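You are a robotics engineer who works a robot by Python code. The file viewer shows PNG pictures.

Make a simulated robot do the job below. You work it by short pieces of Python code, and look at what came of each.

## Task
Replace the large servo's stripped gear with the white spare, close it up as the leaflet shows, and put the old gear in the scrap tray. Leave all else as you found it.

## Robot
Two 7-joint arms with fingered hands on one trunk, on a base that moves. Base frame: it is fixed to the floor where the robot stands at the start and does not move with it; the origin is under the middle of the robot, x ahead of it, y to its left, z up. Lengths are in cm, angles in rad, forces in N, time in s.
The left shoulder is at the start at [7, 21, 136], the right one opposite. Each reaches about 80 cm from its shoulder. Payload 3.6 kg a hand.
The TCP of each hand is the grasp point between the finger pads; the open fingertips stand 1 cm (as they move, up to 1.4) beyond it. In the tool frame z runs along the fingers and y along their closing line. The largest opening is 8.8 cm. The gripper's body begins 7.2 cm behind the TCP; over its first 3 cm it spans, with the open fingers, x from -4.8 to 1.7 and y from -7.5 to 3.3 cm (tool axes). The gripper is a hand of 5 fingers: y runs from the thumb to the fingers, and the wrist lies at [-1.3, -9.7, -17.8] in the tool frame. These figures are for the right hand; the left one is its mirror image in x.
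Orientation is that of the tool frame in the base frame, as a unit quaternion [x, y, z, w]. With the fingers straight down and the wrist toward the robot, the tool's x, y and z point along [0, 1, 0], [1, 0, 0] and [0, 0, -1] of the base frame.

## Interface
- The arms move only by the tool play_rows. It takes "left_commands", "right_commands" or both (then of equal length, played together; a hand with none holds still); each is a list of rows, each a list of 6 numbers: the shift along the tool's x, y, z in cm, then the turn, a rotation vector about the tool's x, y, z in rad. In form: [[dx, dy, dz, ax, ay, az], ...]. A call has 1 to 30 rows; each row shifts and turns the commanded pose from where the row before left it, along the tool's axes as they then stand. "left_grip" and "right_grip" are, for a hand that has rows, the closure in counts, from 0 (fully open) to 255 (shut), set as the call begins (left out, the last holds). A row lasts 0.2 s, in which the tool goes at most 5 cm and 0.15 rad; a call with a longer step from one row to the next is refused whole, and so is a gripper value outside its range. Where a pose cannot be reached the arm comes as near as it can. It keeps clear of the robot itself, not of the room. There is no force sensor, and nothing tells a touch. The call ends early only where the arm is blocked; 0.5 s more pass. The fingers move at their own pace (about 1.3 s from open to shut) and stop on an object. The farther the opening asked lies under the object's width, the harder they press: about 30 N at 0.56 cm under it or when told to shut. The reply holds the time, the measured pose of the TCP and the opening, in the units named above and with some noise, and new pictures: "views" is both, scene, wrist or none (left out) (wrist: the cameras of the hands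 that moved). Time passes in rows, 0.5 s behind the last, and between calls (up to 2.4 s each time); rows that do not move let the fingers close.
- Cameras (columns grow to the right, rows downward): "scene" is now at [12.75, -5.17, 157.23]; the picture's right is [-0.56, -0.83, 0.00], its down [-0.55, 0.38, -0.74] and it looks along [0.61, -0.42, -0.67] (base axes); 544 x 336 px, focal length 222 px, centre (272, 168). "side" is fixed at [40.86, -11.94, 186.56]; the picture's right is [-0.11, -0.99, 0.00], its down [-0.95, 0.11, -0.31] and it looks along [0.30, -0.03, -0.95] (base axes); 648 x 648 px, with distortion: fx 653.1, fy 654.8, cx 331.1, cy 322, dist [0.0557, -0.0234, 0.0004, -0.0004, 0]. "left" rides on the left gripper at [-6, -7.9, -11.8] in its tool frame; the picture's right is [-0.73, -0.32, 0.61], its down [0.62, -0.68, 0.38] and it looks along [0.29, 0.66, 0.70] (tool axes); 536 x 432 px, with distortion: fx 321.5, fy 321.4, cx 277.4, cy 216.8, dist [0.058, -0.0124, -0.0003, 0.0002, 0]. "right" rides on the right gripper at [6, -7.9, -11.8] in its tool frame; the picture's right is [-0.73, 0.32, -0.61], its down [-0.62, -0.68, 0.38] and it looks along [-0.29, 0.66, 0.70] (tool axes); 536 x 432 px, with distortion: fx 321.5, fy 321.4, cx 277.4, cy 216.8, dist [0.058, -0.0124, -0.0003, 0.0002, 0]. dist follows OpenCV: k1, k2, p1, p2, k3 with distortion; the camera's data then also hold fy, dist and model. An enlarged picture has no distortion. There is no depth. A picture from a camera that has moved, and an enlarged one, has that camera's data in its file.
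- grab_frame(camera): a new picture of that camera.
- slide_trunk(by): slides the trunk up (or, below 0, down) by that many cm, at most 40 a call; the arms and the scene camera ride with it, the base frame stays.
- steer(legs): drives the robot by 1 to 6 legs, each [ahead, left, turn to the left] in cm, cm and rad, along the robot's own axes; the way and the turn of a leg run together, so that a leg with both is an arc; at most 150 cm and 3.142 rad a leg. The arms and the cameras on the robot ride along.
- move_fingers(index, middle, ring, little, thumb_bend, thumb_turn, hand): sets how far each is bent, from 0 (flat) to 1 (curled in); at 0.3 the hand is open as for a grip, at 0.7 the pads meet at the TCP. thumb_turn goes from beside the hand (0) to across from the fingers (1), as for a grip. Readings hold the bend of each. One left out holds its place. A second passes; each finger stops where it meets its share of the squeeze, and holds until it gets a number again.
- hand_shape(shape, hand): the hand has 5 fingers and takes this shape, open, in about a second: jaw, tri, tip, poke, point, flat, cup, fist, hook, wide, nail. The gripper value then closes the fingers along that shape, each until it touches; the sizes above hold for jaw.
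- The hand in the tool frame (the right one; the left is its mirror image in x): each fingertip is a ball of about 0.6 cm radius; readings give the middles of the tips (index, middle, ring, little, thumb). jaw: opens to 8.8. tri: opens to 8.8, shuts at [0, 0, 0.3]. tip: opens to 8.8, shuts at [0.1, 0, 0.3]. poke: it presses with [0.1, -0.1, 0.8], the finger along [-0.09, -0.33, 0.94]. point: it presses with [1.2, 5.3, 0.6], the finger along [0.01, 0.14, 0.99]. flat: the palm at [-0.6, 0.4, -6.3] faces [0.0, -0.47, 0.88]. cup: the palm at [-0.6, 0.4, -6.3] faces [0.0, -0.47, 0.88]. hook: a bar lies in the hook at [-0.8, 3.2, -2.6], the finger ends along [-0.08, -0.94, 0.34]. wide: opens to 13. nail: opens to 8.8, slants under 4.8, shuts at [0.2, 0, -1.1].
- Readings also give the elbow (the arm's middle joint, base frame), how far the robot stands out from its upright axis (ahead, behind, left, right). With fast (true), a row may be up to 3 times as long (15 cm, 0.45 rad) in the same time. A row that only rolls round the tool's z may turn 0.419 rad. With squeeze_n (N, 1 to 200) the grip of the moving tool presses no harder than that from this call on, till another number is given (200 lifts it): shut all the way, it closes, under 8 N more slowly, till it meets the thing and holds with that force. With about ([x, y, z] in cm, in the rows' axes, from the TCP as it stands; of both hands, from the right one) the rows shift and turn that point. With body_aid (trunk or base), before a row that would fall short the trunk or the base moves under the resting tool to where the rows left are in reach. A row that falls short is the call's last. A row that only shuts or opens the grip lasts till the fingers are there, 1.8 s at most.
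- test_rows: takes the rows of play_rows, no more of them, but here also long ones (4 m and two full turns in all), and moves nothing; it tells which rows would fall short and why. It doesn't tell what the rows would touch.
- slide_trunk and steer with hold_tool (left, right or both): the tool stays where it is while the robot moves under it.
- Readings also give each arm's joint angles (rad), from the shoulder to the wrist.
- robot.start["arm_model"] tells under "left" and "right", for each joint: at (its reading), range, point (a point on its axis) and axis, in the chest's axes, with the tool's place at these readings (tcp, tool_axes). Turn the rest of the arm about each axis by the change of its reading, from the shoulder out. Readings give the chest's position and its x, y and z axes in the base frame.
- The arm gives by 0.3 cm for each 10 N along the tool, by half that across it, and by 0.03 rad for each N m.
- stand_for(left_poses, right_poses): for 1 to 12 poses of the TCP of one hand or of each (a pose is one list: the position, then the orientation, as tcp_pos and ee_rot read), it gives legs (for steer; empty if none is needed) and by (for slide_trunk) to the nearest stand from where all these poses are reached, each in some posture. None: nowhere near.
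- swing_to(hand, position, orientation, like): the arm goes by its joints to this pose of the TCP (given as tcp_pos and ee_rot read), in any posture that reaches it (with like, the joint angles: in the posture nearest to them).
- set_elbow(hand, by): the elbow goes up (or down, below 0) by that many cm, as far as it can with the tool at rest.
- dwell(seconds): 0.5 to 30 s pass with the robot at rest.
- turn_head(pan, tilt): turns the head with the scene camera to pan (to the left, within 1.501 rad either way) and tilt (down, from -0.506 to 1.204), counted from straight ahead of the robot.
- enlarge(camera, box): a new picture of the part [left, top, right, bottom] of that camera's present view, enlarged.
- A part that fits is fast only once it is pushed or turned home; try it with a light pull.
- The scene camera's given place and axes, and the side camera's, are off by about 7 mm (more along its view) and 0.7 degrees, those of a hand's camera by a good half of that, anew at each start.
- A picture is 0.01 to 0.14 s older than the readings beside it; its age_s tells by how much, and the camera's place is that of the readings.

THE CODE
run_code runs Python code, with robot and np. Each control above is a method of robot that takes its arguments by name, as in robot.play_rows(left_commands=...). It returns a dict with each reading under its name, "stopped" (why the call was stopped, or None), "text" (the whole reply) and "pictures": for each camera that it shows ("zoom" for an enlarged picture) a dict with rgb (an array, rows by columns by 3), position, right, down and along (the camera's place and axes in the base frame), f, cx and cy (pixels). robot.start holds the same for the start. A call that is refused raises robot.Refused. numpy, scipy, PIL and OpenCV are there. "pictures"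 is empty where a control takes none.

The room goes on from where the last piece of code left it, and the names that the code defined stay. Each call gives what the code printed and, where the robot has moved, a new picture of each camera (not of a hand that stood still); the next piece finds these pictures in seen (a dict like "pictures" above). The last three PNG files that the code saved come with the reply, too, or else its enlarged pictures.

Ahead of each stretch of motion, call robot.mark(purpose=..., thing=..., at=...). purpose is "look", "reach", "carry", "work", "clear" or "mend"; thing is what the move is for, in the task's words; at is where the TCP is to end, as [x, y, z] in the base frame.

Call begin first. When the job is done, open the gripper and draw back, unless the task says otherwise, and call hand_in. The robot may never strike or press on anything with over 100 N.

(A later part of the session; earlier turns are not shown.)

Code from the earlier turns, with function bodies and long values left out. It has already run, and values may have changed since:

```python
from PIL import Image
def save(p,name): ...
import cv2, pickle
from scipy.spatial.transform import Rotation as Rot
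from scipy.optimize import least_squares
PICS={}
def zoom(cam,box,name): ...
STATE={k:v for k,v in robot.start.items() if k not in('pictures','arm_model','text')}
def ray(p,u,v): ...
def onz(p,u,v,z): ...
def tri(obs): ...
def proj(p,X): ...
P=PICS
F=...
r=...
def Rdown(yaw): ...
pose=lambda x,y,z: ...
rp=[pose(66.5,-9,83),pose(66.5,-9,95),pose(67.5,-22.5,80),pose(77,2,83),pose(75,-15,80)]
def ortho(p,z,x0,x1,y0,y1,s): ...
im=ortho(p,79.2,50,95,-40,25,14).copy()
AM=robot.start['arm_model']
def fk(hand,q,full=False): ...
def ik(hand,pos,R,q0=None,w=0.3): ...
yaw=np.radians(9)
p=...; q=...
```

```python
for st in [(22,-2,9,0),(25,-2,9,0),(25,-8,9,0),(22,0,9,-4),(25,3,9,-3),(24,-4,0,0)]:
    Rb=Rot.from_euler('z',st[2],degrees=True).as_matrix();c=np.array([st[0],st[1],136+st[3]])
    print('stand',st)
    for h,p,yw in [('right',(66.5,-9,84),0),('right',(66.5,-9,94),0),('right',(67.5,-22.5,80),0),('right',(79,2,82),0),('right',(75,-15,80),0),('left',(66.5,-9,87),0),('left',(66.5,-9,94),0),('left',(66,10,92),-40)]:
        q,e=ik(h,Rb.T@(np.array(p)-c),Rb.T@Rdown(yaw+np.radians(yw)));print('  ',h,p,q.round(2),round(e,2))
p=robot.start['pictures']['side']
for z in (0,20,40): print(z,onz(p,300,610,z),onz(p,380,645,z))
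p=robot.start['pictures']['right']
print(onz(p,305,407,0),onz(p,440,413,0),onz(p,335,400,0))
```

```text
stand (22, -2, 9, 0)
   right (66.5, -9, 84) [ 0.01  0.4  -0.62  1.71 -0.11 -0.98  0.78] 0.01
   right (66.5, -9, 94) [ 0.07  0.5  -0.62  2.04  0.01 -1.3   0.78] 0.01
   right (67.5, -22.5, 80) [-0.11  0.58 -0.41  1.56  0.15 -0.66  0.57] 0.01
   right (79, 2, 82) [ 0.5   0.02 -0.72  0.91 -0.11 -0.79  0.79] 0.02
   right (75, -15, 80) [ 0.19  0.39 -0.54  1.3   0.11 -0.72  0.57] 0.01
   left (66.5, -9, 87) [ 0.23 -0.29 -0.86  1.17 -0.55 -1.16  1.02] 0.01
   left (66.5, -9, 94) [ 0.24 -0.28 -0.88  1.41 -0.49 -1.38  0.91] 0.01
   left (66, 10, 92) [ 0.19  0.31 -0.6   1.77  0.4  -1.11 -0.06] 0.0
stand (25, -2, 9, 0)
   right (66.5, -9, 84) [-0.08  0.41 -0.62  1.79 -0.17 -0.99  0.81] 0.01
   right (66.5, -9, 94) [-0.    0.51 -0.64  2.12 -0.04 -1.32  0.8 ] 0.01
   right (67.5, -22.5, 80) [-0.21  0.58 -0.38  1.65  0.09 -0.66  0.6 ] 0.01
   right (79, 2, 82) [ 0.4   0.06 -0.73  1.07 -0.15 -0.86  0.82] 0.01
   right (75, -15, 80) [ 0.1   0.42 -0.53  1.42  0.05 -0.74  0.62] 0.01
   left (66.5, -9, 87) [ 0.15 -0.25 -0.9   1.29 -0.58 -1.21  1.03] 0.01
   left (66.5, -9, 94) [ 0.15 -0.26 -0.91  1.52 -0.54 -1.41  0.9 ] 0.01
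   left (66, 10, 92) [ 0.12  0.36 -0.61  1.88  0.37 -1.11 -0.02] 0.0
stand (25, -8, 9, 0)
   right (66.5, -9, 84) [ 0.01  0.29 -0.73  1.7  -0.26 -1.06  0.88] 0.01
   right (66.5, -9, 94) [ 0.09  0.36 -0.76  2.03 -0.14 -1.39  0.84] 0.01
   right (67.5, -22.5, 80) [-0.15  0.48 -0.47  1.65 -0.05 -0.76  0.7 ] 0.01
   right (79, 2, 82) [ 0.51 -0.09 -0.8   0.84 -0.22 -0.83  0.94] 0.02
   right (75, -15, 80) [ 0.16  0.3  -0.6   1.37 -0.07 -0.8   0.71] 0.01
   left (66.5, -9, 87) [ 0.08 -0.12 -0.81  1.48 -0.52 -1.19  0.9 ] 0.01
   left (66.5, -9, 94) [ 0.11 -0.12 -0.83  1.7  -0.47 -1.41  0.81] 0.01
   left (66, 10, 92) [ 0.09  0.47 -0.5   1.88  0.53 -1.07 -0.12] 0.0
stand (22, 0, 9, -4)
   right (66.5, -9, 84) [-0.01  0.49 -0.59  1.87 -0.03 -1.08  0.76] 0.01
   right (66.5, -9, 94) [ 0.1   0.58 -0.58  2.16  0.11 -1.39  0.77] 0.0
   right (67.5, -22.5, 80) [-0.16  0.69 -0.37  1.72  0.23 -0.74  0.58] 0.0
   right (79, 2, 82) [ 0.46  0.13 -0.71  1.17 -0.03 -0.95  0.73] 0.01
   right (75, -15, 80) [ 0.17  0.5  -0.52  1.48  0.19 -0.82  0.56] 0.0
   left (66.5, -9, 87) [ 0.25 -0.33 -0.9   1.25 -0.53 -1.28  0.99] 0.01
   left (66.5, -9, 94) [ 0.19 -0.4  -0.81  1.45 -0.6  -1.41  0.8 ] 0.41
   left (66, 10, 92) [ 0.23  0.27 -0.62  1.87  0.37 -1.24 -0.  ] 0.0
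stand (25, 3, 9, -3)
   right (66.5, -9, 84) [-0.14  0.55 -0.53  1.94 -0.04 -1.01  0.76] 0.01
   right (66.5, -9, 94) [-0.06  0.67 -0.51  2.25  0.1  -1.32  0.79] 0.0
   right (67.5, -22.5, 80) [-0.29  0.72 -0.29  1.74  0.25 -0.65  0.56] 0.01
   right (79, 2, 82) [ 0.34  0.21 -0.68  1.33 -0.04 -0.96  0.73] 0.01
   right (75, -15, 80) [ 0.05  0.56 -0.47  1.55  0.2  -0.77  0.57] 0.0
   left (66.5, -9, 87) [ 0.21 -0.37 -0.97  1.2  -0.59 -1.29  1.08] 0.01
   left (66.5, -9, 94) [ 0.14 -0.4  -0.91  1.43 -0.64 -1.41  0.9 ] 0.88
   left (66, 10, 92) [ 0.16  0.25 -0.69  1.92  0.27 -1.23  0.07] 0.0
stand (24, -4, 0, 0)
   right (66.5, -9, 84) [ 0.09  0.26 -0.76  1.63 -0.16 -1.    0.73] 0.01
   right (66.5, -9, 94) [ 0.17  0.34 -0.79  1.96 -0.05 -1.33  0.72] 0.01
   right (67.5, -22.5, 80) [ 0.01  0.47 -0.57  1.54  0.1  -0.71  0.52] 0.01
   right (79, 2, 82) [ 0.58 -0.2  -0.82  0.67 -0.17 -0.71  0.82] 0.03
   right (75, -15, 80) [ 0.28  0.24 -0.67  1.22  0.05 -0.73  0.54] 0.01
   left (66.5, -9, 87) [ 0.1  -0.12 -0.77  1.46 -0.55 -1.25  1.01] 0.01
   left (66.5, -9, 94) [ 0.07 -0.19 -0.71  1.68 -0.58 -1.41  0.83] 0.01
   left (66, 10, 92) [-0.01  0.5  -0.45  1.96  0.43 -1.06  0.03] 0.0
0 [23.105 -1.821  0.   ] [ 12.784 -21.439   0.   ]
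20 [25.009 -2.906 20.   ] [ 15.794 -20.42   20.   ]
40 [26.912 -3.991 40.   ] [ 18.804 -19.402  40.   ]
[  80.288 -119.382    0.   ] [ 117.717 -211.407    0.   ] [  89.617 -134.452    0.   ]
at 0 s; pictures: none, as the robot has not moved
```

```python
LOG=[]
def upd(r,show=True):
    global STATE
    for k,v in r.items():
        if k not in('pictures','text','stopped'): STATE[k]=v
    STATE=dict(STATE); LOG.append(STATE)
    if r.get('stopped'): print('STOPPED',r['stopped'])
    return r
robot.mark(purpose='reach',thing='large servo',at=[73.8,23.3,100.75])
r=upd(robot.steer(legs=[[23.6,-5.9,0.15]]));print(r['text'])
```

```text
time: 2.7
left_tcp_pos: [73.87, 22.59, 100.82]
left_ee_rot: [0.654, 0.757, 0.0, -0.002]
left_grip_width: 8.77
left_shape: jaw
left_bend: [0.3, 0.3, 0.3, 0.3, 0.3, 0.97]
left_fingertips: [[-0.52, 4.93, 0.19], [0.95, 4.99, 0.31], [2.24, 5.01, -0.02], [3.61, 4.85, -1.67], [-0.03, -4.93, 0.09]]
left_joint angles: [0.278, 0.325, -0.288, 1.859, 0.185, -1.408, 0.36]
left_elbow: [36.93, 28.23, 108.48]
right_tcp_pos: [77.62, -27.68, 102.9]
right_ee_rot: [0.655, 0.756, 0.0, 0.0]
right_grip_width: 8.76
right_shape: jaw
right_bend: [0.3, 0.3, 0.3, 0.3, 0.3, 0.97]
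right_fingertips: [[0.46, 4.89, 0.18], [-0.92, 4.9, 0.29], [-2.28, 5.0, 0.05], [-3.56, 4.83, -1.57], [-0.02, -4.99, 0.03]]
right_joint angles: [0.199, 0.885, -0.312, 1.96, 0.607, -1.201, 0.532]
right_elbow: [43.51, -45.58, 116.78]
trunk travel left (down, up): [-89.6, 4.4]
robot x, y, heading: [24.02, -4.41, 0.138]
stands out: [59.8, 26.7, 36.6, 52.1]
chest position: [23.81, -4.24, 136.06]
chest axes: [[0.9897, 0.1434, -0.0014], [-0.1434, 0.9897, 0.0006], [0.0015, -0.0004, 1.0]]
head pan, tilt: [-0.599, 0.733]
at 3 s; pictures: scene, right, left, side
```

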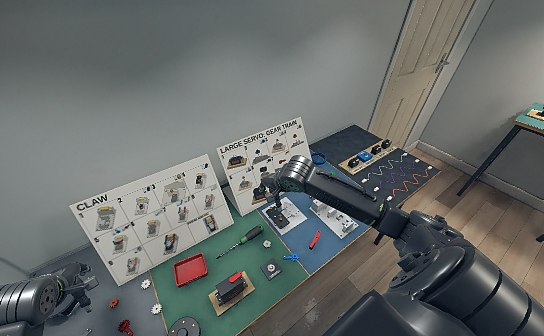

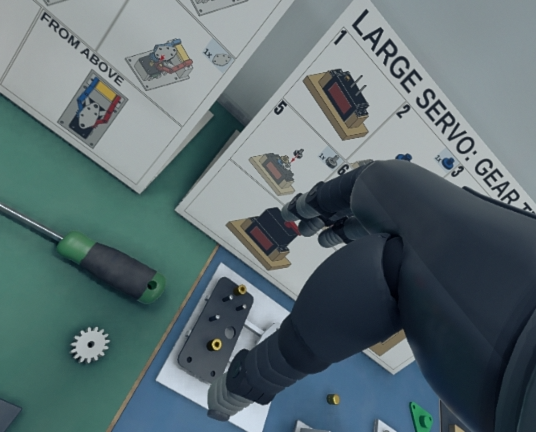

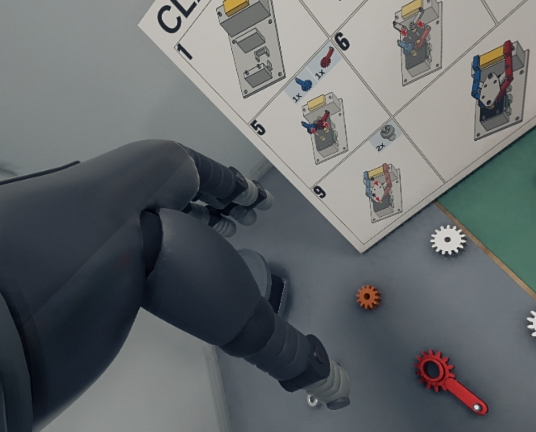

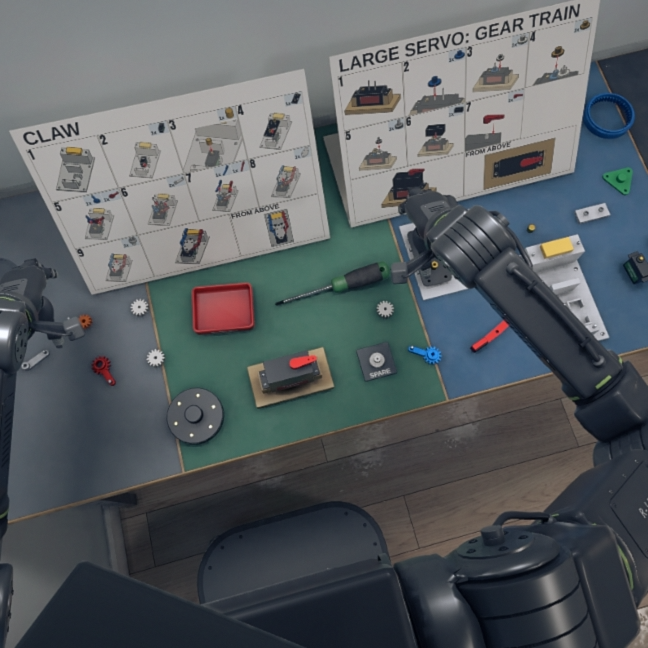

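```python
zoom('scene',[195,252,295,314],'c1_servo')
zoom('right',[40,240,280,432],'r1_jig')
zoom('left',[330,200,536,432],'l1_gears')
```

```text
at 3 s; pictures: c1_servo.png, r1_jig.png, l1_gears.png
```

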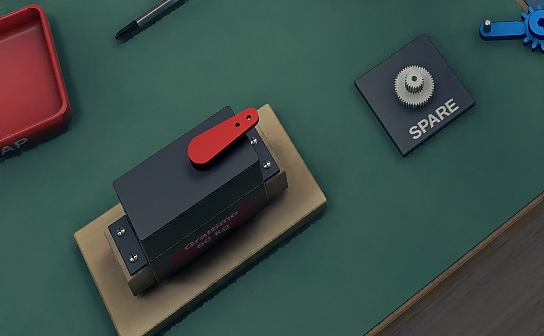

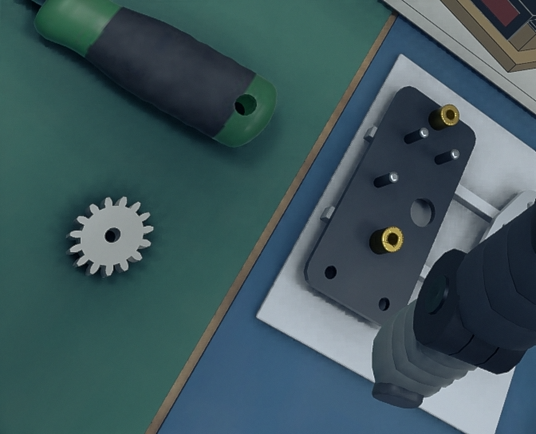

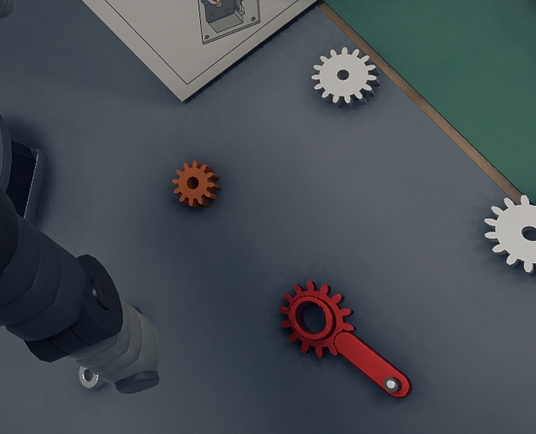

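```python
zoom('side',[60,280,180,400],'s1_gears')
zoom('scene',[100,262,220,336],'c1_gears')
p=robot.start['pictures']['right'];p=dict(p);p['cam']='right';p['st']={k:v for k,v in robot.start.items() if k not in('pictures','arm_model','text')};PICS['r0_full']=p
p=robot.start['pictures']['left'];p=dict(p);p['cam']='left';p['st']=PICS['r0_full']['st'];PICS['l0_full']=p
zoom('right',[225,20,425,180],'r1_leaf')
```

```text
at 3 s; pictures: s1_gears.png, c1_gears.png, r1_leaf.png
```

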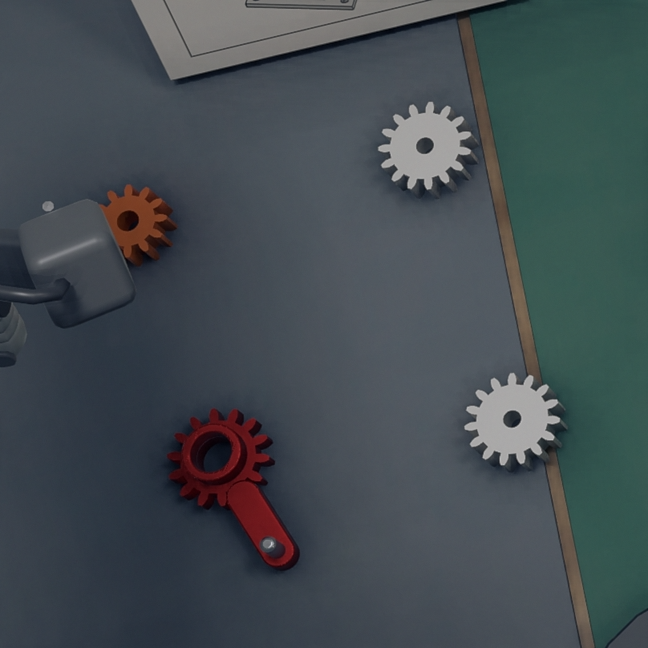

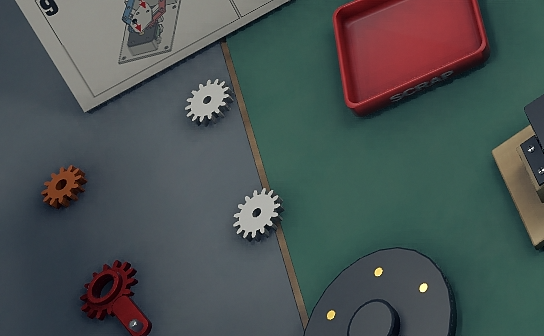

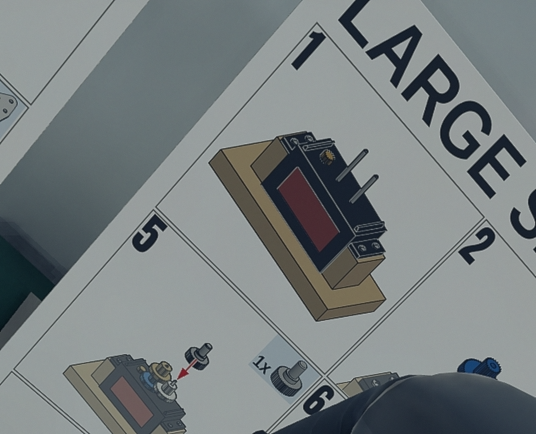

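```python
OBS={k:list(v) for k,v in F.items()}
OBS['base_LF']=[('s0_servo',114,523),('c0_servo',174,296)]
OBS['dot']=[('s0_tray',371,492),('l0_tray',479.5,314),('c0_all',235,251),('c1_gears',423.5,287.5)]
OBS['dot']=[('s0_tray',371,492),('l0_tray',479.5,314),('c1_gears',423.5,287.5)]
def add(pic,**kw):
    for k,(u,v) in kw.items():
        OBS[k]=[o for o in OBS.get(k,[]) if o[0]!=pic]+[(pic,u,v)]
add('s0_tray',dot2=(315,451),dot3=(248,480.5));add('l0_tray',dot2=(442.5,268),dot3=(374,275),rpin=(152,381));add('c1_gears',dot2=(378.5,272),dot3=(331,315),g2=(256.5,212.5),g3=(206.5,100),org=(62,184),rpin=(133,324))
add('s1_gears',g3=(425,145.5),g2=(512,419),org=(128,220.5),rpin=(268.5,544))
add('l1_gears',g3=(343.5,75),g2=(530,233.5),org=(192.5,183),rpin=(391,385))
add('c1_servo',horn_h1=(237.5,124.5),horn_h2=(248.5,117.5),scr_RF=(267,165),scr_RB=(254,141.5),scr_LF=(133,258),scr_LB=(121,232),spare_hole=(413.5,76.5),pad_BL=(354.5,82),pad_BR=(425,33),pad_FR=(475,103),pad_FL=(403,155),bpin=(487,22))
add('s0_spare',bpin=(433,344));add('r0_spare',bpin=(438,332));add('c0_servo',bpin=(472,38))
add('r1_jig',g1_hole=(113,235),jb1=(449,115),jb2=(392.5,238.5),jp1=(424,132),jp2=(454,154),jp3=(393.5,177),jh1=(330.5,272.5),jh2=(384,304),jc=(257.5,316),jc2=(402,54))
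add('s0_jig',jb1=(176,157),jb2=(241,347),jp1=(164,210),jp2=(224.5,194),jp3=(178,289),jh1=(211,436),jh2=(301.5,413),jc=(181,538),jc2=(50,143))
add('r0_hand',jb1=(170,9),jb2=(156.5,46),jc=(110,67))
CAMS=['side','scene','left','right']
SIG={'side':(0.012,0.6),'scene':(0.012,0.6),'left':(0.007,0.35),'right':(0.007,0.35)}
CAL={c:np.zeros(6) for c in CAMS};VIEW={};PTS={}
def vkey(p): return (p['cam'],tuple(np.round(p['position'],2)),tuple(np.round(p['along'],4))) if p['cam']!='side' else None
def corr(p,cal=None,vw=None):
    cal=CAL[p['cam']] if cal is None else cal
    if vw is None: vw=VIEW.get(vkey(p),np.zeros(6))
    R=np.array([p['right'],p['down'],p['along']],float).T
    U,_,Vt=np.linalg.svd(R);R=U@Vt
    q=dict(p);q['position']=np.array(p['position'])+R@cal[3:]+vw[3:]
    R2=Rot.from_rotvec(vw[:3]).as_matrix()@R@Rot.from_rotvec(cal[:3]).as_matrix()
    q['right'],q['down'],q['along']=R2.T;return q
def C(n): return corr(PICS[n])
EXTRA=[]   # functions of (points, cals) giving more residuals
def BA(verbose=True,sv=(0.001,0.025),thr=2.5):
    names=[k for k,o in OBS.items() if len(o)>=2]
    keys=sorted({vkey(PICS[n]) for k in names for n,_,_ in OBS[k]}-{None},key=str)
    x0=np.concatenate([CAL[c] for c in CAMS]+[VIEW.get(k,np.zeros(6)) for k in keys]+[tri([(C(n),u,v) for n,u,v in OBS[k]])[0] for k in names])
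    by={}
    for i,k in enumerate(names):
        for n,u,v in OBS[k]: by.setdefault(n,[]).append((i,u,v))
    by={n:np.array(a) for n,a in by.items()}
    nk=len(keys)
    def un(x): return {c:x[6*i:6*i+6] for i,c in enumerate(CAMS)},{k:x[24+6*i:30+6*i] for i,k in enumerate(keys)},x[24+6*nk:].reshape(-1,3)
    def f(x,det=False):
        cal,vw,X=un(x);res=[];D={}
        for n,a in by.items():
            p=PICS[n];q=corr(p,cal[p['cam']],vw.get(vkey(p),np.zeros(6)))
            e=proj(q,X[a[:,0].astype(int)])-a[:,1:];D[n]=e;res.append(e.ravel()/1.0)
        if det: return D
        for c in CAMS: res+=[cal[c][:3]/SIG[c][0],cal[c][3:]/SIG[c][1]]
        for k in keys: res+=[vw[k][:3]/sv[0],vw[k][3:]/sv[1]]
        pts=dict(zip(names,X))
        for g in EXTRA: res.append(np.atleast_1d(g(pts,cal)).ravel())
        return np.concatenate(res)
    s=least_squares(f,x0,loss='soft_l1',f_scale=2.0,x_scale='jac',max_nfev=40)
    cal,vw,X=un(s.x);CAL.update(cal);VIEW.update(vw);PTS.update(dict(zip(names,X)))
    D=f(s.x,True)
    if verbose:
        cov=np.linalg.pinv(s.jac.T@s.jac);sd=np.sqrt(np.diag(cov))
        print('rms',np.sqrt(np.mean(np.concatenate([e.ravel() for e in D.values()])**2)))
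        for i,c in enumerate(CAMS): print(c,np.degrees(cal[c][:3]),cal[c][3:],'+-',np.degrees(sd[6*i:6*i+3]),sd[6*i+3:6*i+6])
        for n,e in D.items():
            for (i,u,v),ee in zip(by[n],e):
                if np.linalg.norm(ee)>thr: print('  out',n,names[int(i)],ee)
BA()
for k,v in PTS.items(): print(k,v)
```

```text
rms 4.3417022752782035
side [ 0.146 -0.361  0.081] [ 1.121  0.812 -0.153] +- [0.262 0.268 0.174] [0.486 0.484 0.314]
scene [-0.402  0.174  0.221] [ 1.128 -0.351 -0.356] +- [0.247 0.234 0.233] [0.416 0.344 0.298]
left [-0.533  0.971 -0.536] [-0.41   0.34   1.429] +- [0.33  0.438 0.339] [0.319 0.289 0.423]
right [-0.375 -0.22  -0.062] [ 0.126 -0.114 -0.107] +- [0.27  0.249 0.224] [0.271 0.296 0.281]
  out c0_servo g1_hole [-1.343 -2.983]
  out s0_tray dot2 [1.297 3.202]
  out s0_tray dot3 [ 2.103 11.158]
  out l0_tray g2 [5.104 1.58 ]
  out l0_tray g3 [ 2.941 -0.936]
  out l0_tray dot [-37.534  -2.324]
  out l0_tray dot2 [-48.162  -0.58 ]
  out c0_all g2 [-0.817  3.191]
  out c1_gears dot [2.246 9.979]
  out c1_gears dot3 [-2.029 -4.16 ]
  out s1_gears g2 [-0.395 -2.491]
  out r0_hand jc [1.519 2.099]
horn_h1 [ 65.799 -11.673  88.712]
horn_h2 [ 65.919 -12.358  88.679]
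scr_RF [ 65.204 -12.641  83.462]
scr_RB [ 66.724 -12.446  83.536]
scr_LF [63.895 -4.24  83.526]
scr_LB [65.524 -3.984 83.404]
cov_RF [ 64.137 -12.184  87.202]
base_RF [ 62.95  -15.284  80.22 ]
base_RB [ 69.829 -14.219  80.308]
base_LF [60.981 -2.38  80.095]
spare_hole [ 66.581 -22.952  81.66 ]
g1_hole [ 75.428 -25.57   80.306]
pad_BL [ 68.928 -19.775  79.714]
pad_BR [ 69.727 -25.269  79.811]
pad_FR [ 64.28  -26.092  79.686]
pad_FL [ 63.478 -20.609  79.501]
g2 [71.562 14.1   79.419]
g3 [80.903 16.648 79.349]
dot [62.848  5.474 75.335]
dot2 [63.566  6.815 81.589]
dot3 [61.174  8.809 86.382]
rpin [68.18  21.498 80.067]
org [79.256 25.947 79.684]
bpin [ 67.986 -29.028  80.939]
jb1 [ 88.885 -33.908  81.792]
jb2 [ 81.94  -34.883  82.07 ]
jp1 [ 86.776 -33.099  82.45 ]
jp2 [ 87.269 -35.202  82.084]
jp3 [ 84.025 -33.144  82.365]
jh1 [ 79.34  -33.622  81.24 ]
jh2 [ 79.865 -36.652  81.069]
jc [ 76.393 -32.312  80.308]
jc2 [ 90.883 -30.271  79.618]
at 3 s; pictures: none, as the robot has not moved
```

```python
for k in('dot','dot2','dot3'): OBS.pop(k);PTS.pop(k)
OBS['g2']=[o for o in OBS['g2'] if o[0]!='c0_all'];OBS['g3']=[o for o in OBS['g3'] if o[0]!='c0_all']
OBS['g1_hole']=[o for o in OBS['g1_hole'] if o[0]!='c0_servo']
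BA(thr=1.5)
for k,v in PTS.items(): print(k,v)
for u,v in [(371,492),(315,451),(248,480.5),(236,551),(292.5,594),(360,563.5)]:
    X=onz(C('s0_tray'),u,v,80.5);print(X,proj(C('l0_tray'),X),proj(C('c1_gears'),X))
```

```text
rms 0.4994743074076541
side [-0.147  0.194 -0.162] [-0.101  0.018  0.348] +- [0.24 0.23 0.16] [0.395 0.425 0.3  ]
scene [-0.044  0.321  0.19 ] [ 0.592  0.022 -0.193] +- [0.234 0.217 0.204] [0.346 0.327 0.279]
left [ 0.076 -0.021  0.154] [0.121 0.084 0.117] +- [0.274 0.306 0.271] [0.278 0.251 0.278]
right [-0.073 -0.129 -0.013] [ 0.155 -0.26  -0.099] +- [0.246 0.233 0.212] [0.258 0.289 0.259]
  out c0_servo pad_FL [0.003 2.333]
  out c1_servo spare_hole [0.871 1.594]
  out r0_hand jb1 [-1.381 -0.604]
  out r0_hand jc [1.24  2.196]
horn_h1 [ 66.064 -11.51   88.907]
horn_h2 [ 66.187 -12.193  88.87 ]
scr_RF [ 65.435 -12.515  83.745]
scr_RB [ 66.926 -12.326  83.855]
scr_LF [64.112 -4.176 83.815]
scr_LB [65.719 -3.924 83.722]
cov_RF [ 64.414 -12.028  87.392]
base_RF [ 63.181 -15.17   80.546]
base_RB [ 69.979 -14.108  80.73 ]
base_LF [61.191 -2.364 80.433]
spare_hole [ 66.834 -22.792  81.944]
g1_hole [ 75.6   -25.382  80.735]
pad_BL [ 69.115 -19.632  80.106]
pad_BR [ 69.932 -25.097  80.186]
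pad_FR [ 64.547 -25.932  79.976]
pad_FL [ 63.726 -20.47   79.815]
g2 [71.243 13.675 80.785]
g3 [80.379 16.125 80.839]
rpin [67.979 20.973 81.225]
org [78.959 25.4   80.683]
bpin [ 68.241 -28.847  81.241]
jb1 [ 88.897 -33.6    82.326]
jb2 [ 82.069 -34.603  82.506]
jp1 [ 86.777 -32.779  83.047]
jp2 [ 87.336 -34.9    82.55 ]
jp3 [ 84.075 -32.838  82.926]
jh1 [ 79.529 -33.388  81.559]
jh2 [ 80.076 -36.416  81.345]
jc [ 76.588 -32.087  80.669]
jc2 [ 90.686 -29.944  80.496]
[62.047  4.639 80.5  ] [[441.248 275.86 ]] [[423.913 289.103]]
[64.195  7.058 80.5  ] [[373.692 282.165]] [[378.802 273.38 ]]
[63.171 10.127 80.5  ] [[338.81  328.195]] [[331.44  316.567]]
[60.04  10.786 80.5  ] [[365.609 373.243]] [[327.86  378.974]]
[57.85   8.361 80.5  ] [[437.19  373.786]] [[375.669 397.581]]
[58.88   5.304 80.5  ] [[477.39  321.704]] [[423.837 350.108]]
at 3 s; pictures: none, as the robot has not moved
```

```python
add('s0_tray',dot=(371,492),dot2=(315,451),dot3=(248,480.5),dot4=(236,551),dot5=(292.5,594),dot6=(360,563.5))
add('l0_tray',dot=(442.5,268),dot2=(374,275),dot3=(338.5,321.5),dot4=(366,367),dot5=(438,367),dot6=(479.5,314))
add('c1_gears',dot=(423.5,287.5),dot2=(378.5,272),dot3=(331,315))
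OBS['pad_FL']=[o for o in OBS['pad_FL'] if o[0]!='c0_servo']
BA(thr=2)
print({k:PTS[k] for k in PTS if k.startswith('dot')})
zt=PTS['horn_h1'][2]
for uv in [(309,259),(340,228),(343,289),(340,258.5),(471,229)]: print(uv,onz(C('s0_servo'),*uv,zt))
zc=PTS['cov_RF'][2]
for uv in [(148,251),(417,182),(451,313),(180,383)]: print(uv,onz(C('s0_servo'),*uv,zc))
def cur(h):
    return np.array(STATE[h+'_tcp_pos'],float),Rot.from_quat(STATE[h+'_ee_rot']).as_matrix()
def mkrows(p0,R0,poses):
    rows=[]
    for p,R in poses:
        rows.append(list(map(float,np.r_[R0.T@(p-p0),Rot.from_matrix(R0.T@R).as_rotvec()])));p0,R0=p,R
    return rows
def path(p0,R0,way,R1=None,n=None,vmax=3.5,wmax=0.11,rot_span=(0,1)):
    # smooth curve through way points (corners rounded), eased start and end
    R1=R0 if R1 is None else R1
    pts=np.array([p0]+[np.array(w,float) for w in way])
    for _ in range(3):
        if len(pts)>2:
            new=[pts[0]]
            for i in range(1,len(pts)-1):
                a,b,c=pts[i-1],pts[i],pts[i+1];la,lc=np.linalg.norm(b-a),np.linalg.norm(c-b)
                d=min(2.0,0.3*la,0.3*lc)
                new+=[b+(a-b)*d/max(la,1e-9),b+(c-b)*d/max(lc,1e-9)]
            pts=np.array(new+[pts[-1]])
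    s=np.r_[0,np.cumsum(np.linalg.norm(np.diff(pts,axis=0),axis=1))];L=s[-1]
    rv=Rot.from_matrix(R0.T@R1).as_rotvec();ang=np.linalg.norm(rv)/(rot_span[1]-rot_span[0])
    if n is None: n=int(min(30,max(2,np.ceil(1.5*max(L/vmax,ang/wmax)))))
    out=[]
    for i in range(1,n+1):
        t=i/n;e=3*t*t-2*t**3
        p=np.array([np.interp(e*L,s,pts[:,j]) for j in range(3)]) if L>1e-9 else pts[-1]
        er=np.clip((e-rot_span[0])/(rot_span[1]-rot_span[0]),0,1)
        out.append((p,R0@Rot.from_rotvec(rv*er).as_matrix()))
    return out
def rows_to(h,way,R1=None,**k):
    p0,R0=cur(h);return mkrows(p0,R0,path(p0,R0,way,R1,**k))
def rep(h):
    p,R=cur(h);print(h,'t',STATE['time'],'tcp',p,'yaw',round(np.degrees(np.arctan2(R[1,1],R[0,1])),2),'z',R[:,2],'w',STATE[h+'_grip_width'],'q',STATE[h+'_joint angles'])
    ft=STATE[h+'_fingertips'];print('   tips',ft,'bend',STATE[h+'_bend'])
def play(h,rows,grip=None,**k):
    a={h+'_commands':rows}
    if grip is not None: a[h+'_grip']=int(round(grip))
    r=upd(robot.play_rows(**a,**k));rep(h);return r
def gv(w): return 255*(1-w/8.8)
YAW=np.radians(8.8)
print(robot.test_rows(left_commands=rows_to('left',[(65.4,-4,95)],Rdown(YAW)))['text'])
print(robot.test_rows(left_commands=rows_to('left',[(65.4,-4,93),(65.6,-9,90),(65.6,-9,87.5)],Rdown(YAW)))['text'])
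```

```text
rms 0.44081539195985897
side [-0.139  0.232 -0.18 ] [-0.192 -0.001  0.43 ] +- [0.241 0.227 0.155] [0.382 0.422 0.286]
scene [-0.014  0.332  0.183] [ 0.53   0.041 -0.142] +- [0.231 0.214 0.203] [0.338 0.322 0.272]
left [ 0.147 -0.108  0.173] [0.173 0.078 0.051] +- [0.26  0.294 0.268] [0.276 0.25  0.245]
right [-0.039 -0.141  0.007] [ 0.177 -0.281 -0.099] +- [0.245 0.233 0.212] [0.258 0.291 0.253]
  out r0_hand jc [1.209 2.157]
{'dot': array([61.906,  4.498, 81.403]), 'dot2': array([64.03 ,  6.893, 81.397]), 'dot3': array([63.016,  9.93 , 81.42 ]), 'dot4': array([59.917, 10.584, 81.398]), 'dot5': array([57.763,  8.194, 81.377]), 'dot6': array([58.768,  5.153, 81.403])}
(309, 259) [65.834 -8.563 88.952]
(340, 228) [66.561 -9.424 88.952]
(343, 289) [64.959 -9.352 88.952]
(340, 258.5) [65.762 -9.35  88.952]
(471, 229) [ 66.174 -12.749  88.952]
(148, 251) [66.882 -4.388 87.437]
(417, 182) [ 67.974 -11.495  87.437]
(451, 313) [ 64.4   -12.023  87.437]
(180, 383) [63.32  -4.934 87.437]
every row is in reach
left fingertips at the last pose, as now bent (base frame): [[70.2, -3.7, 94.8], [70.1, -2.3, 94.7], [69.9, -0.9, 95.0], [69.5, 0.3, 96.6], [60.3, -4.7, 94.8]]
every row is in reach
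left fingertips at the last pose, as now bent (base frame): [[70.4, -8.7, 87.3], [70.3, -7.3, 87.2], [70.1, -6.0, 87.5], [69.7, -4.7, 89.0], [60.5, -9.7, 87.4]]
at 3 s; pictures: scene, side
```

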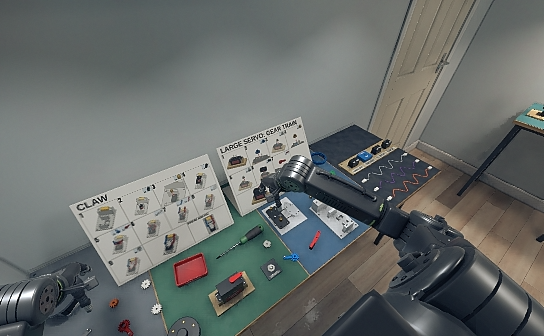

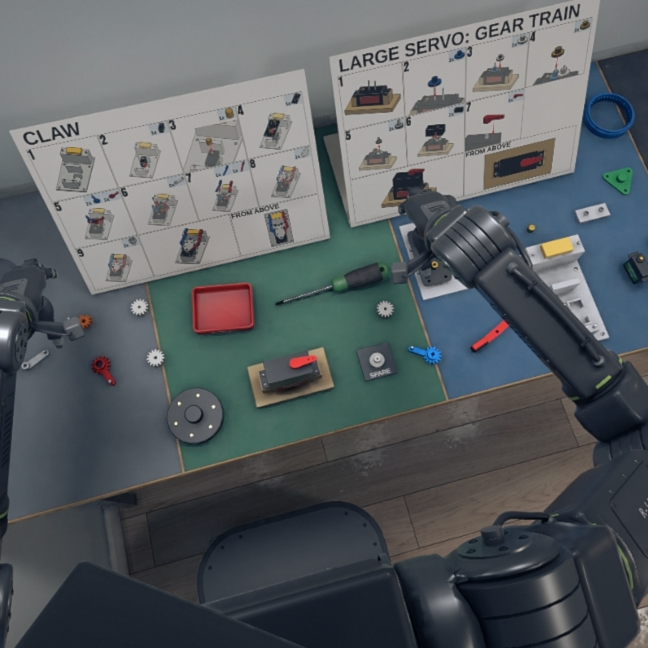

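```python
def campose(h,p,R):
    s=1 if h=='right' else -1
    p0=robot.start['pictures'][h];R0=Rot.from_quat(robot.start[h+'_ee_rot']).as_matrix();t0=np.array(robot.start[h+'_tcp_pos'])
    q={k:v for k,v in p0.items() if k!='rgb'};q['cam']=h
    q['position']=p+R@R0.T@(p0['position']-t0)
    for k in('right','down','along'): q[k]=R@R0.T@p0[k]
    return q
pr,Rr=np.array([65.5,-26,92.]),Rdown(np.radians(40))
q=campose('right',pr,Rr);print(q['position'],proj(q,[[65.76,-9.35,88.5],[63.2,-15.2,80.5],[61.2,-2.4,80.5],[66.8,-22.8,82]]))
robot.mark(purpose='reach',thing='servo horn',at=[65.76,-9.35,88.0])
upd(robot.hand_shape(shape='tip',hand='left'));rep('left')
L=rows_to('left',[(65.8,-3,94),(65.7,-8.6,92.3)],Rdown(YAW),n=15);Rr_=rows_to('right',[pr],Rr,n=15)
t=robot.test_rows(left_commands=L,right_commands=Rr_);print(t['text'])
```

```text
[ 55.696 -26.477 103.841] [[150.532  44.808]
 [100.955 185.317]
 [ 25.998  31.371]
 [186.176 267.142]]
left t 3.6 tcp [ 73.93  22.6  100.63] yaw 8.35 z [-0.003  0.003 -1.   ] w 8.57 q [0.278, 0.325, -0.288, 1.857, 0.185, -1.408, 0.36]
   tips [[0.05, 4.84, 0.18], [0.83, -0.3, -3.57], [2.12, -0.68, -4.23], [3.11, -0.68, -4.61], [-0.03, -4.93, 0.09]] bend [0.31, 0.9, 0.92, 0.92, 0.33, 0.97]
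every row is in reach
left fingertips at the last pose, as now bent (base frame): [[70.2, -7.8, 92.3], [65.1, -7.8, 96.1], [64.5, -6.6, 96.7], [64.3, -5.6, 97.1], [60.6, -9.3, 92.4]]
right fingertips at the last pose, as now bent (base frame): [[68.7, -22.5, 91.9], [69.7, -23.5, 91.8], [70.6, -24.5, 92.1], [71.3, -25.7, 93.7], [61.5, -29.2, 92.1]]
at 4 s; pictures: scene, side
```

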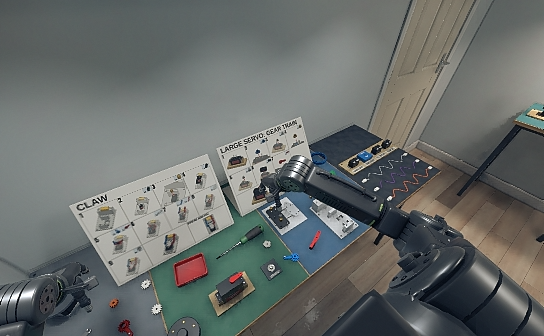

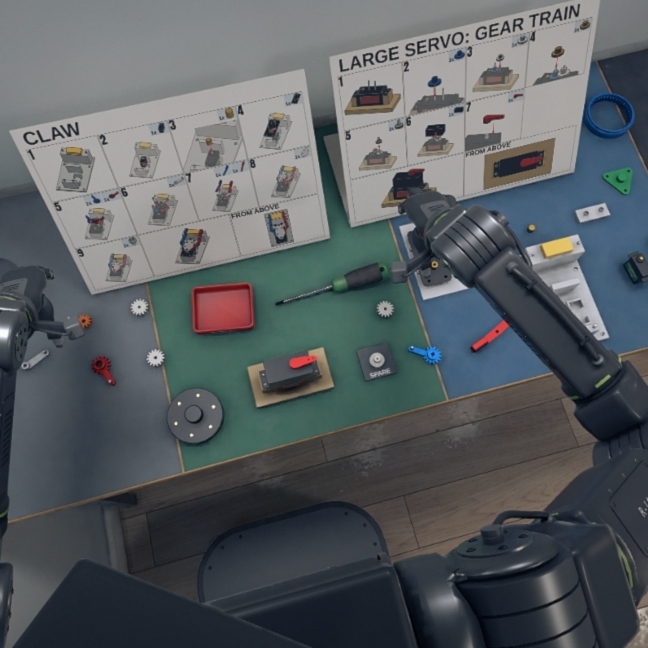

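```python
def avgpose(h,sts):
    return np.mean([s[h+'_tcp_pos'] for s in sts],0),Rot.from_quat([s[h+'_ee_rot'] for s in sts]).mean().as_matrix()
CMD={h:avgpose(h,LOG[-2:]) for h in('left','right')}
def meas(h): return np.array(STATE[h+'_tcp_pos'],float),Rot.from_quat(STATE[h+'_ee_rot']).as_matrix()
def cur(h): return CMD[h]
def adv(h,rows):
    p,R=CMD[h]
    for r_ in rows: p=p+R@np.array(r_[:3]);R=R@Rot.from_rotvec(r_[3:]).as_matrix()
    CMD[h]=(p,R)
def rep(h):
    p,R=meas(h);pc,Rc=CMD[h]
    print(h,'t',STATE['time'],'tcp',p,'yaw',round(np.degrees(np.arctan2(R[1,1],R[0,1])),2),'meas-cmd',p-pc,np.degrees(Rot.from_matrix(R@Rc.T).as_rotvec()),'w',STATE[h+'_grip_width'])
    ft=STATE[h+'_fingertips'];print('   q',STATE[h+'_joint angles'],'tips',ft,'bend',STATE[h+'_bend'])
def go(left=None,right=None,lg=None,rg=None,**k):
    a={}
    if left is not None: a['left_commands']=left
    if right is not None: a['right_commands']=right
    if lg is not None: a['left_grip']=int(round(lg))
    if rg is not None: a['right_grip']=int(round(rg))
    r=upd(robot.play_rows(**a,**k))
    for h,rows in(('left',left),('right',right)):
        if rows is not None: adv(h,rows);rep(h)
    extra=[l for l in r['text'].split('\n') if not l.startswith(('left_','right_','time','trunk','robot x','stands','chest','head'))]
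    if extra: print(extra)
    return r
L=rows_to('left',[(65.8,-3,94),(65.7,-8.6,92.3)],Rdown(YAW),n=15);Rr_=rows_to('right',[pr],Rr,n=15)
r=go(left=L,right=Rr_,lg=gv(3.4))
print(STATE['chest position'])
```

```text
left t 8.0 tcp [65.5  -8.63 92.48] yaw 8.92 meas-cmd [-0.2  -0.03  0.18] [ 0.087 -0.075  0.122] w 3.34
   q [1.126, -0.024, -1.983, 1.587, 0.45, -1.428, 1.965] tips [[0.02, 2.29, 0.37], [0.85, -0.32, -3.9], [2.06, -0.63, -4.59], [3.1, -0.74, -5.23], [0.08, -2.4, 0.22]] bend [0.54, 0.93, 0.95, 0.96, 0.54, 1.0]
right t 8.0 tcp [ 65.39 -26.05  92.16] yaw 39.84 meas-cmd [-0.11 -0.05  0.16] [-0.055  0.152 -0.158] w 8.76
   q [-0.202, 1.08, -0.414, 2.014, 0.773, -0.641, 0.094] tips [[0.46, 4.89, 0.18], [-0.92, 4.9, 0.29], [-2.28, 5.0, 0.05], [-3.56, 4.83, -1.57], [-0.02, -4.99, 0.03]] bend [0.3, 0.3, 0.3, 0.3, 0.3, 0.97]
["left joints allow a turn about the tool's z of: [1.571, -0.698]", "right joints allow a turn about the tool's z of: [1.396, -3.665]"]
[24.1, -4.29, 135.98]
at 8 s; pictures: scene, right, left, side
```

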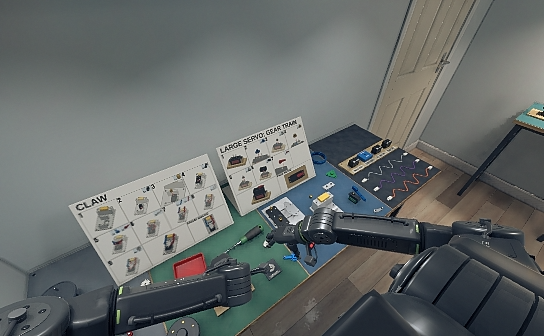

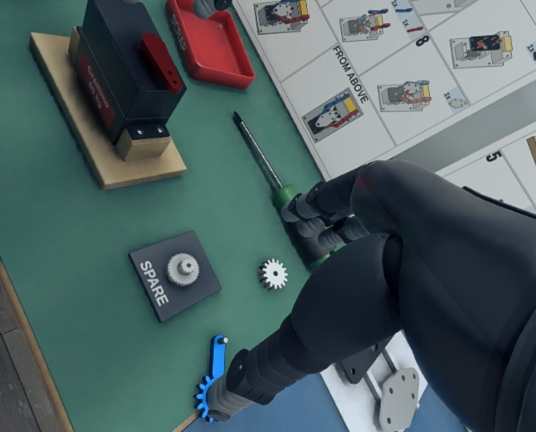

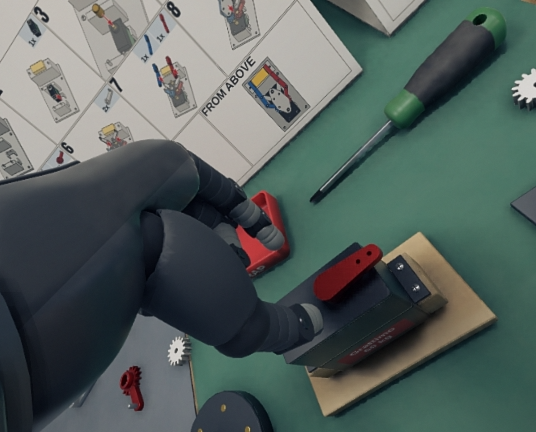

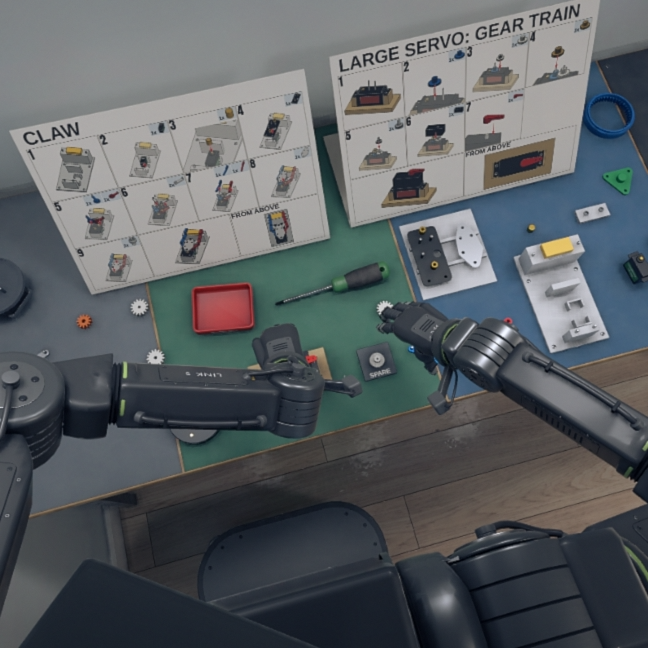

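```python
zoom('left',[300,215,500,376],'l2_servo')
zoom('right',[20,10,240,200],'r2_servo')
zoom('right',[120,215,300,360],'r2_spare')
```

```text
at 8 s; pictures: l2_servo.png, r2_servo.png, r2_spare.png
```

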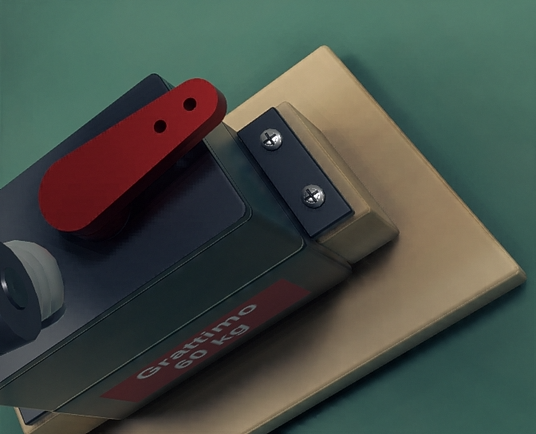

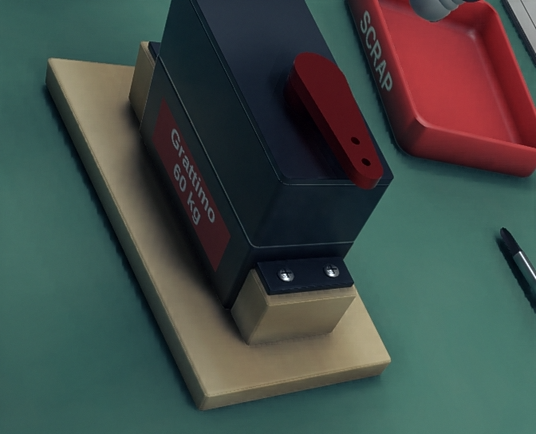

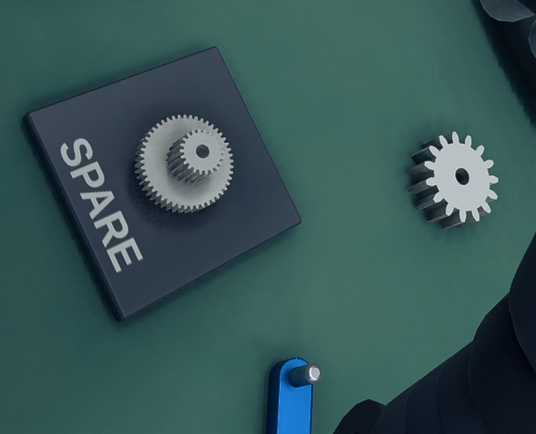

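```python
zoom('left',[235,205,400,338],'l2_tips')
zoom('right',[110,20,220,108],'r2_horn')
zoom('left',[110,325,290,432],'l2_gears')
```

```text
at 8 s; pictures: l2_tips.png, r2_horn.png, l2_gears.png
```

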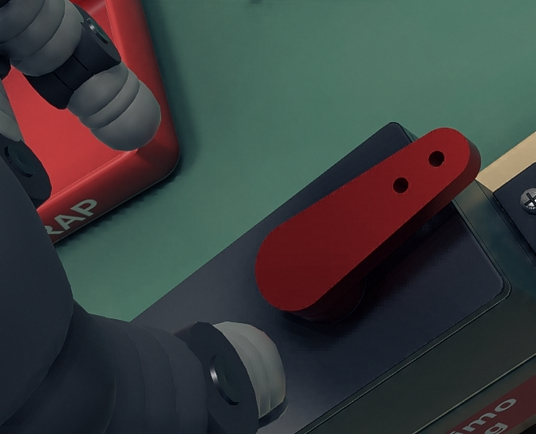

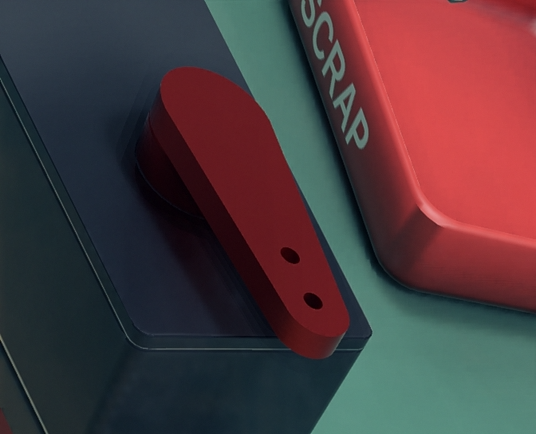

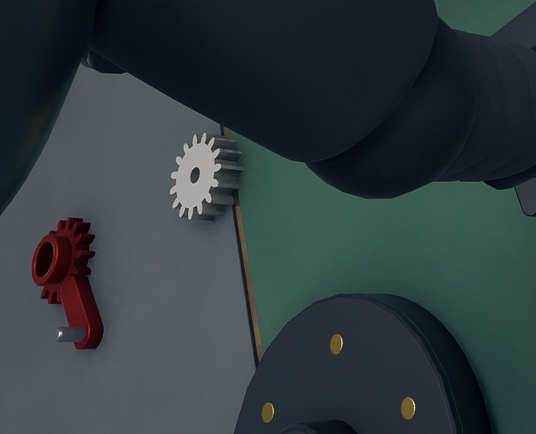

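```python
add('l2_servo',horn_h1=(160,126.5),horn_h2=(189.5,104),scr_RB=(270.5,139),scr_RF=(313,196),base_RB=(325,45),base_RF=(526,275))
add('l2_tips',horn_h1=(401,185),horn_h2=(436.5,158.5))
add('r2_horn',horn_h1=(290,255.5),horn_h2=(313,301))
add('r2_servo',scr_RF=(286,274),scr_RB=(332,270),base_RF=(204,398),base_RB=(391,361),base_LF=(49,59))
add('r2_spare',spare_hole=(203,151),g1_hole=(462,176),bpin=(313.5,374),pad_BL=(217,46),pad_BR=(301,221),pad_FR=(124,318),pad_FL=(27,114))
add('l2_gears',g2=(194.5,175),rpin=(59,333),dot2=(336,344),dot=(408,408),dot3=(268,412))
OBS.pop('cov_RF');PTS.pop('cov_RF')
def flat(pts,cal):
    z=[pts[k][2] for k in('dot','dot2','dot3','dot4','dot5','dot6')];g=[pts[k][2] for k in('g1_hole','g2','g3')]
    s=[pts[k][2] for k in('scr_RF','scr_RB','scr_LF','scr_LB')];pd=[pts[k][2] for k in('pad_BL','pad_BR','pad_FR','pad_FL')];b=[pts[k][2] for k in('base_RF','base_RB','base_LF')]
    return np.concatenate([(np.array(a)-np.mean(a))/0.02 for a in(z,g,s,pd,b)])
EXTRA[:]=[flat]
BA(sv=(0.002,0.06),thr=2)
for k in PTS:
    if k[:3] in('hor','scr','bas','spa','pad','g1_','g2','g3'): print(k,PTS[k])
for k,v in VIEW.items(): print(k[:2],np.degrees(v[:3]),v[3:])
def circ(c,r,n=60,R=np.eye(3)):
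    a=np.linspace(0,2*np.pi,n);return np.array(c)+(np.stack([np.cos(a),np.sin(a),0*a],1)*r)@R.T
def draw(name,curves=(),pts=(),out='a.png',q=None,scale=1):
    q=C(name) if q is None else q;im=np.asarray(PICS[name]['rgb']).astype(np.uint8).copy()
    if scale!=1: im=cv2.resize(im,None,fx=scale,fy=scale,interpolation=cv2.INTER_CUBIC)
    for c in curves: cv2.polylines(im,[np.round((proj(q,c)*scale-0.5)*16).astype(np.int32)],False,(0,255,255),1,cv2.LINE_AA,4)
    for x in pts:
        u=proj(q,x)[0]*scale;cv2.drawMarker(im,(int(u[0]),int(u[1])),(255,255,0),cv2.MARKER_CROSS,8,1)
    Image.fromarray(im).save(out)
def tipcurves(name,h,idx=(0,4),r=0.6):
    p=PICS[name];st=p['st'];q=C(name);t=np.array(st[h+'_tcp_pos']);R=Rot.from_quat(st[h+'_ee_rot']).as_matrix();out=[]
    for i in idx:
        c=t+R@np.array(st[h+'_fingertips'][i])
        if p['cam']==h:
            v=VIEW.get(vkey(p),np.zeros(6));c=np.array(p['position'])+v[3:]+Rot.from_rotvec(v[:3]).apply(c-np.array(p['position']))
        d=c-q['position'];d/=np.linalg.norm(d);a=np.cross(d,[0,0,1.]);a/=np.linalg.norm(a);out.append(circ(c,r,R=np.stack([a,np.cross(d,a),d],1)))
    return out
zt=PTS['horn_h1'][2];hub=onz(C('s0_servo'),340,258.5,zt);print('hub',hub)
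draw('l2_tips',tipcurves('l2_tips','left')+[circ(hub,0.8),circ(hub-[0,0,1.4],0.8)],scale=2)
draw('r2_horn',[circ(hub,0.8),circ(hub-[0,0,1.4],0.8)],out='b.png')
```

```text
rms 0.5354042719777765
side [-0.234  0.04  -0.084] [0.132 0.087 0.381] +- [0.191 0.173 0.136] [0.317 0.354 0.275]
scene [-0.272  0.299  0.224] [ 0.637 -0.147 -0.157] +- [0.205 0.187 0.179] [0.282 0.306 0.256]
left [ 0.109 -0.288  0.371] [0.284 0.299 0.025] +- [0.176 0.153 0.147] [0.187 0.168 0.196]
right [-0.303 -0.411  0.16 ] [ 0.172 -0.274 -0.203] +- [0.195 0.18  0.153] [0.184 0.182 0.193]
  out s0_servo base_RF [0.897 2.883]
  out c1_servo spare_hole [0.909 1.86 ]
  out r0_spare pad_FL [ 1.842 -1.7  ]
  out r0_hand jc [1.226 2.314]
horn_h1 [ 65.802 -11.453  89.097]
horn_h2 [ 65.92  -12.134  89.08 ]
scr_RF [ 65.168 -12.438  83.971]
scr_RB [ 66.751 -12.199  83.973]
scr_LF [63.87  -4.111 83.973]
scr_LB [65.445 -3.866 83.972]
base_RF [ 62.819 -15.095  80.859]
base_RB [ 69.719 -14.002  80.862]
base_LF [60.901 -2.31  80.859]
spare_hole [ 66.549 -22.67   82.103]
g1_hole [ 75.347 -25.265  80.746]
pad_BL [ 68.875 -19.513  80.179]
pad_BR [ 69.705 -24.974  80.18 ]
pad_FR [ 64.262 -25.798  80.169]
pad_FL [ 63.386 -20.352  80.161]
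g2 [71.051 13.776 80.74 ]
g3 [80.215 16.227 80.745]
('left', (np.float64(45.7), np.float64(13.24), np.float64(112.54))) [ 0.001  0.012 -0.028] [-0.019 -0.01   0.01 ]
('left', (np.float64(67.0), np.float64(15.51), np.float64(112.56))) [-0.028 -0.023 -0.013] [ 0.012 -0.014 -0.001]
('right', (np.float64(42.2), np.float64(-25.11), np.float64(114.69))) [-0.022 -0.011  0.06 ] [0.003 0.004 0.069]
('right', (np.float64(69.0), np.float64(-23.04), np.float64(114.88))) [ 0.038 -0.001 -0.   ] [-0.001  0.015 -0.   ]
('scene', (np.float64(12.75), np.float64(-5.17), np.float64(157.23))) [ 0.018  0.01  -0.017] [ 0.003  0.001 -0.009]
('scene', (np.float64(37.0), np.float64(-7.42), np.float64(157.24))) [-0.014 -0.006  0.007] [-0.005 -0.007  0.011]
('left', (np.float64(58.7), np.float64(-15.95), np.float64(104.15))) [0.062 0.003 0.025] [-0.003  0.025 -0.017]
('right', (np.float64(55.25), np.float64(-26.53), np.float64(104.12))) [-0.028  0.042 -0.072] [ 0.009 -0.014 -0.055]
hub [65.472 -9.305 89.097]
at 8 s; pictures: a.png, b.png
```

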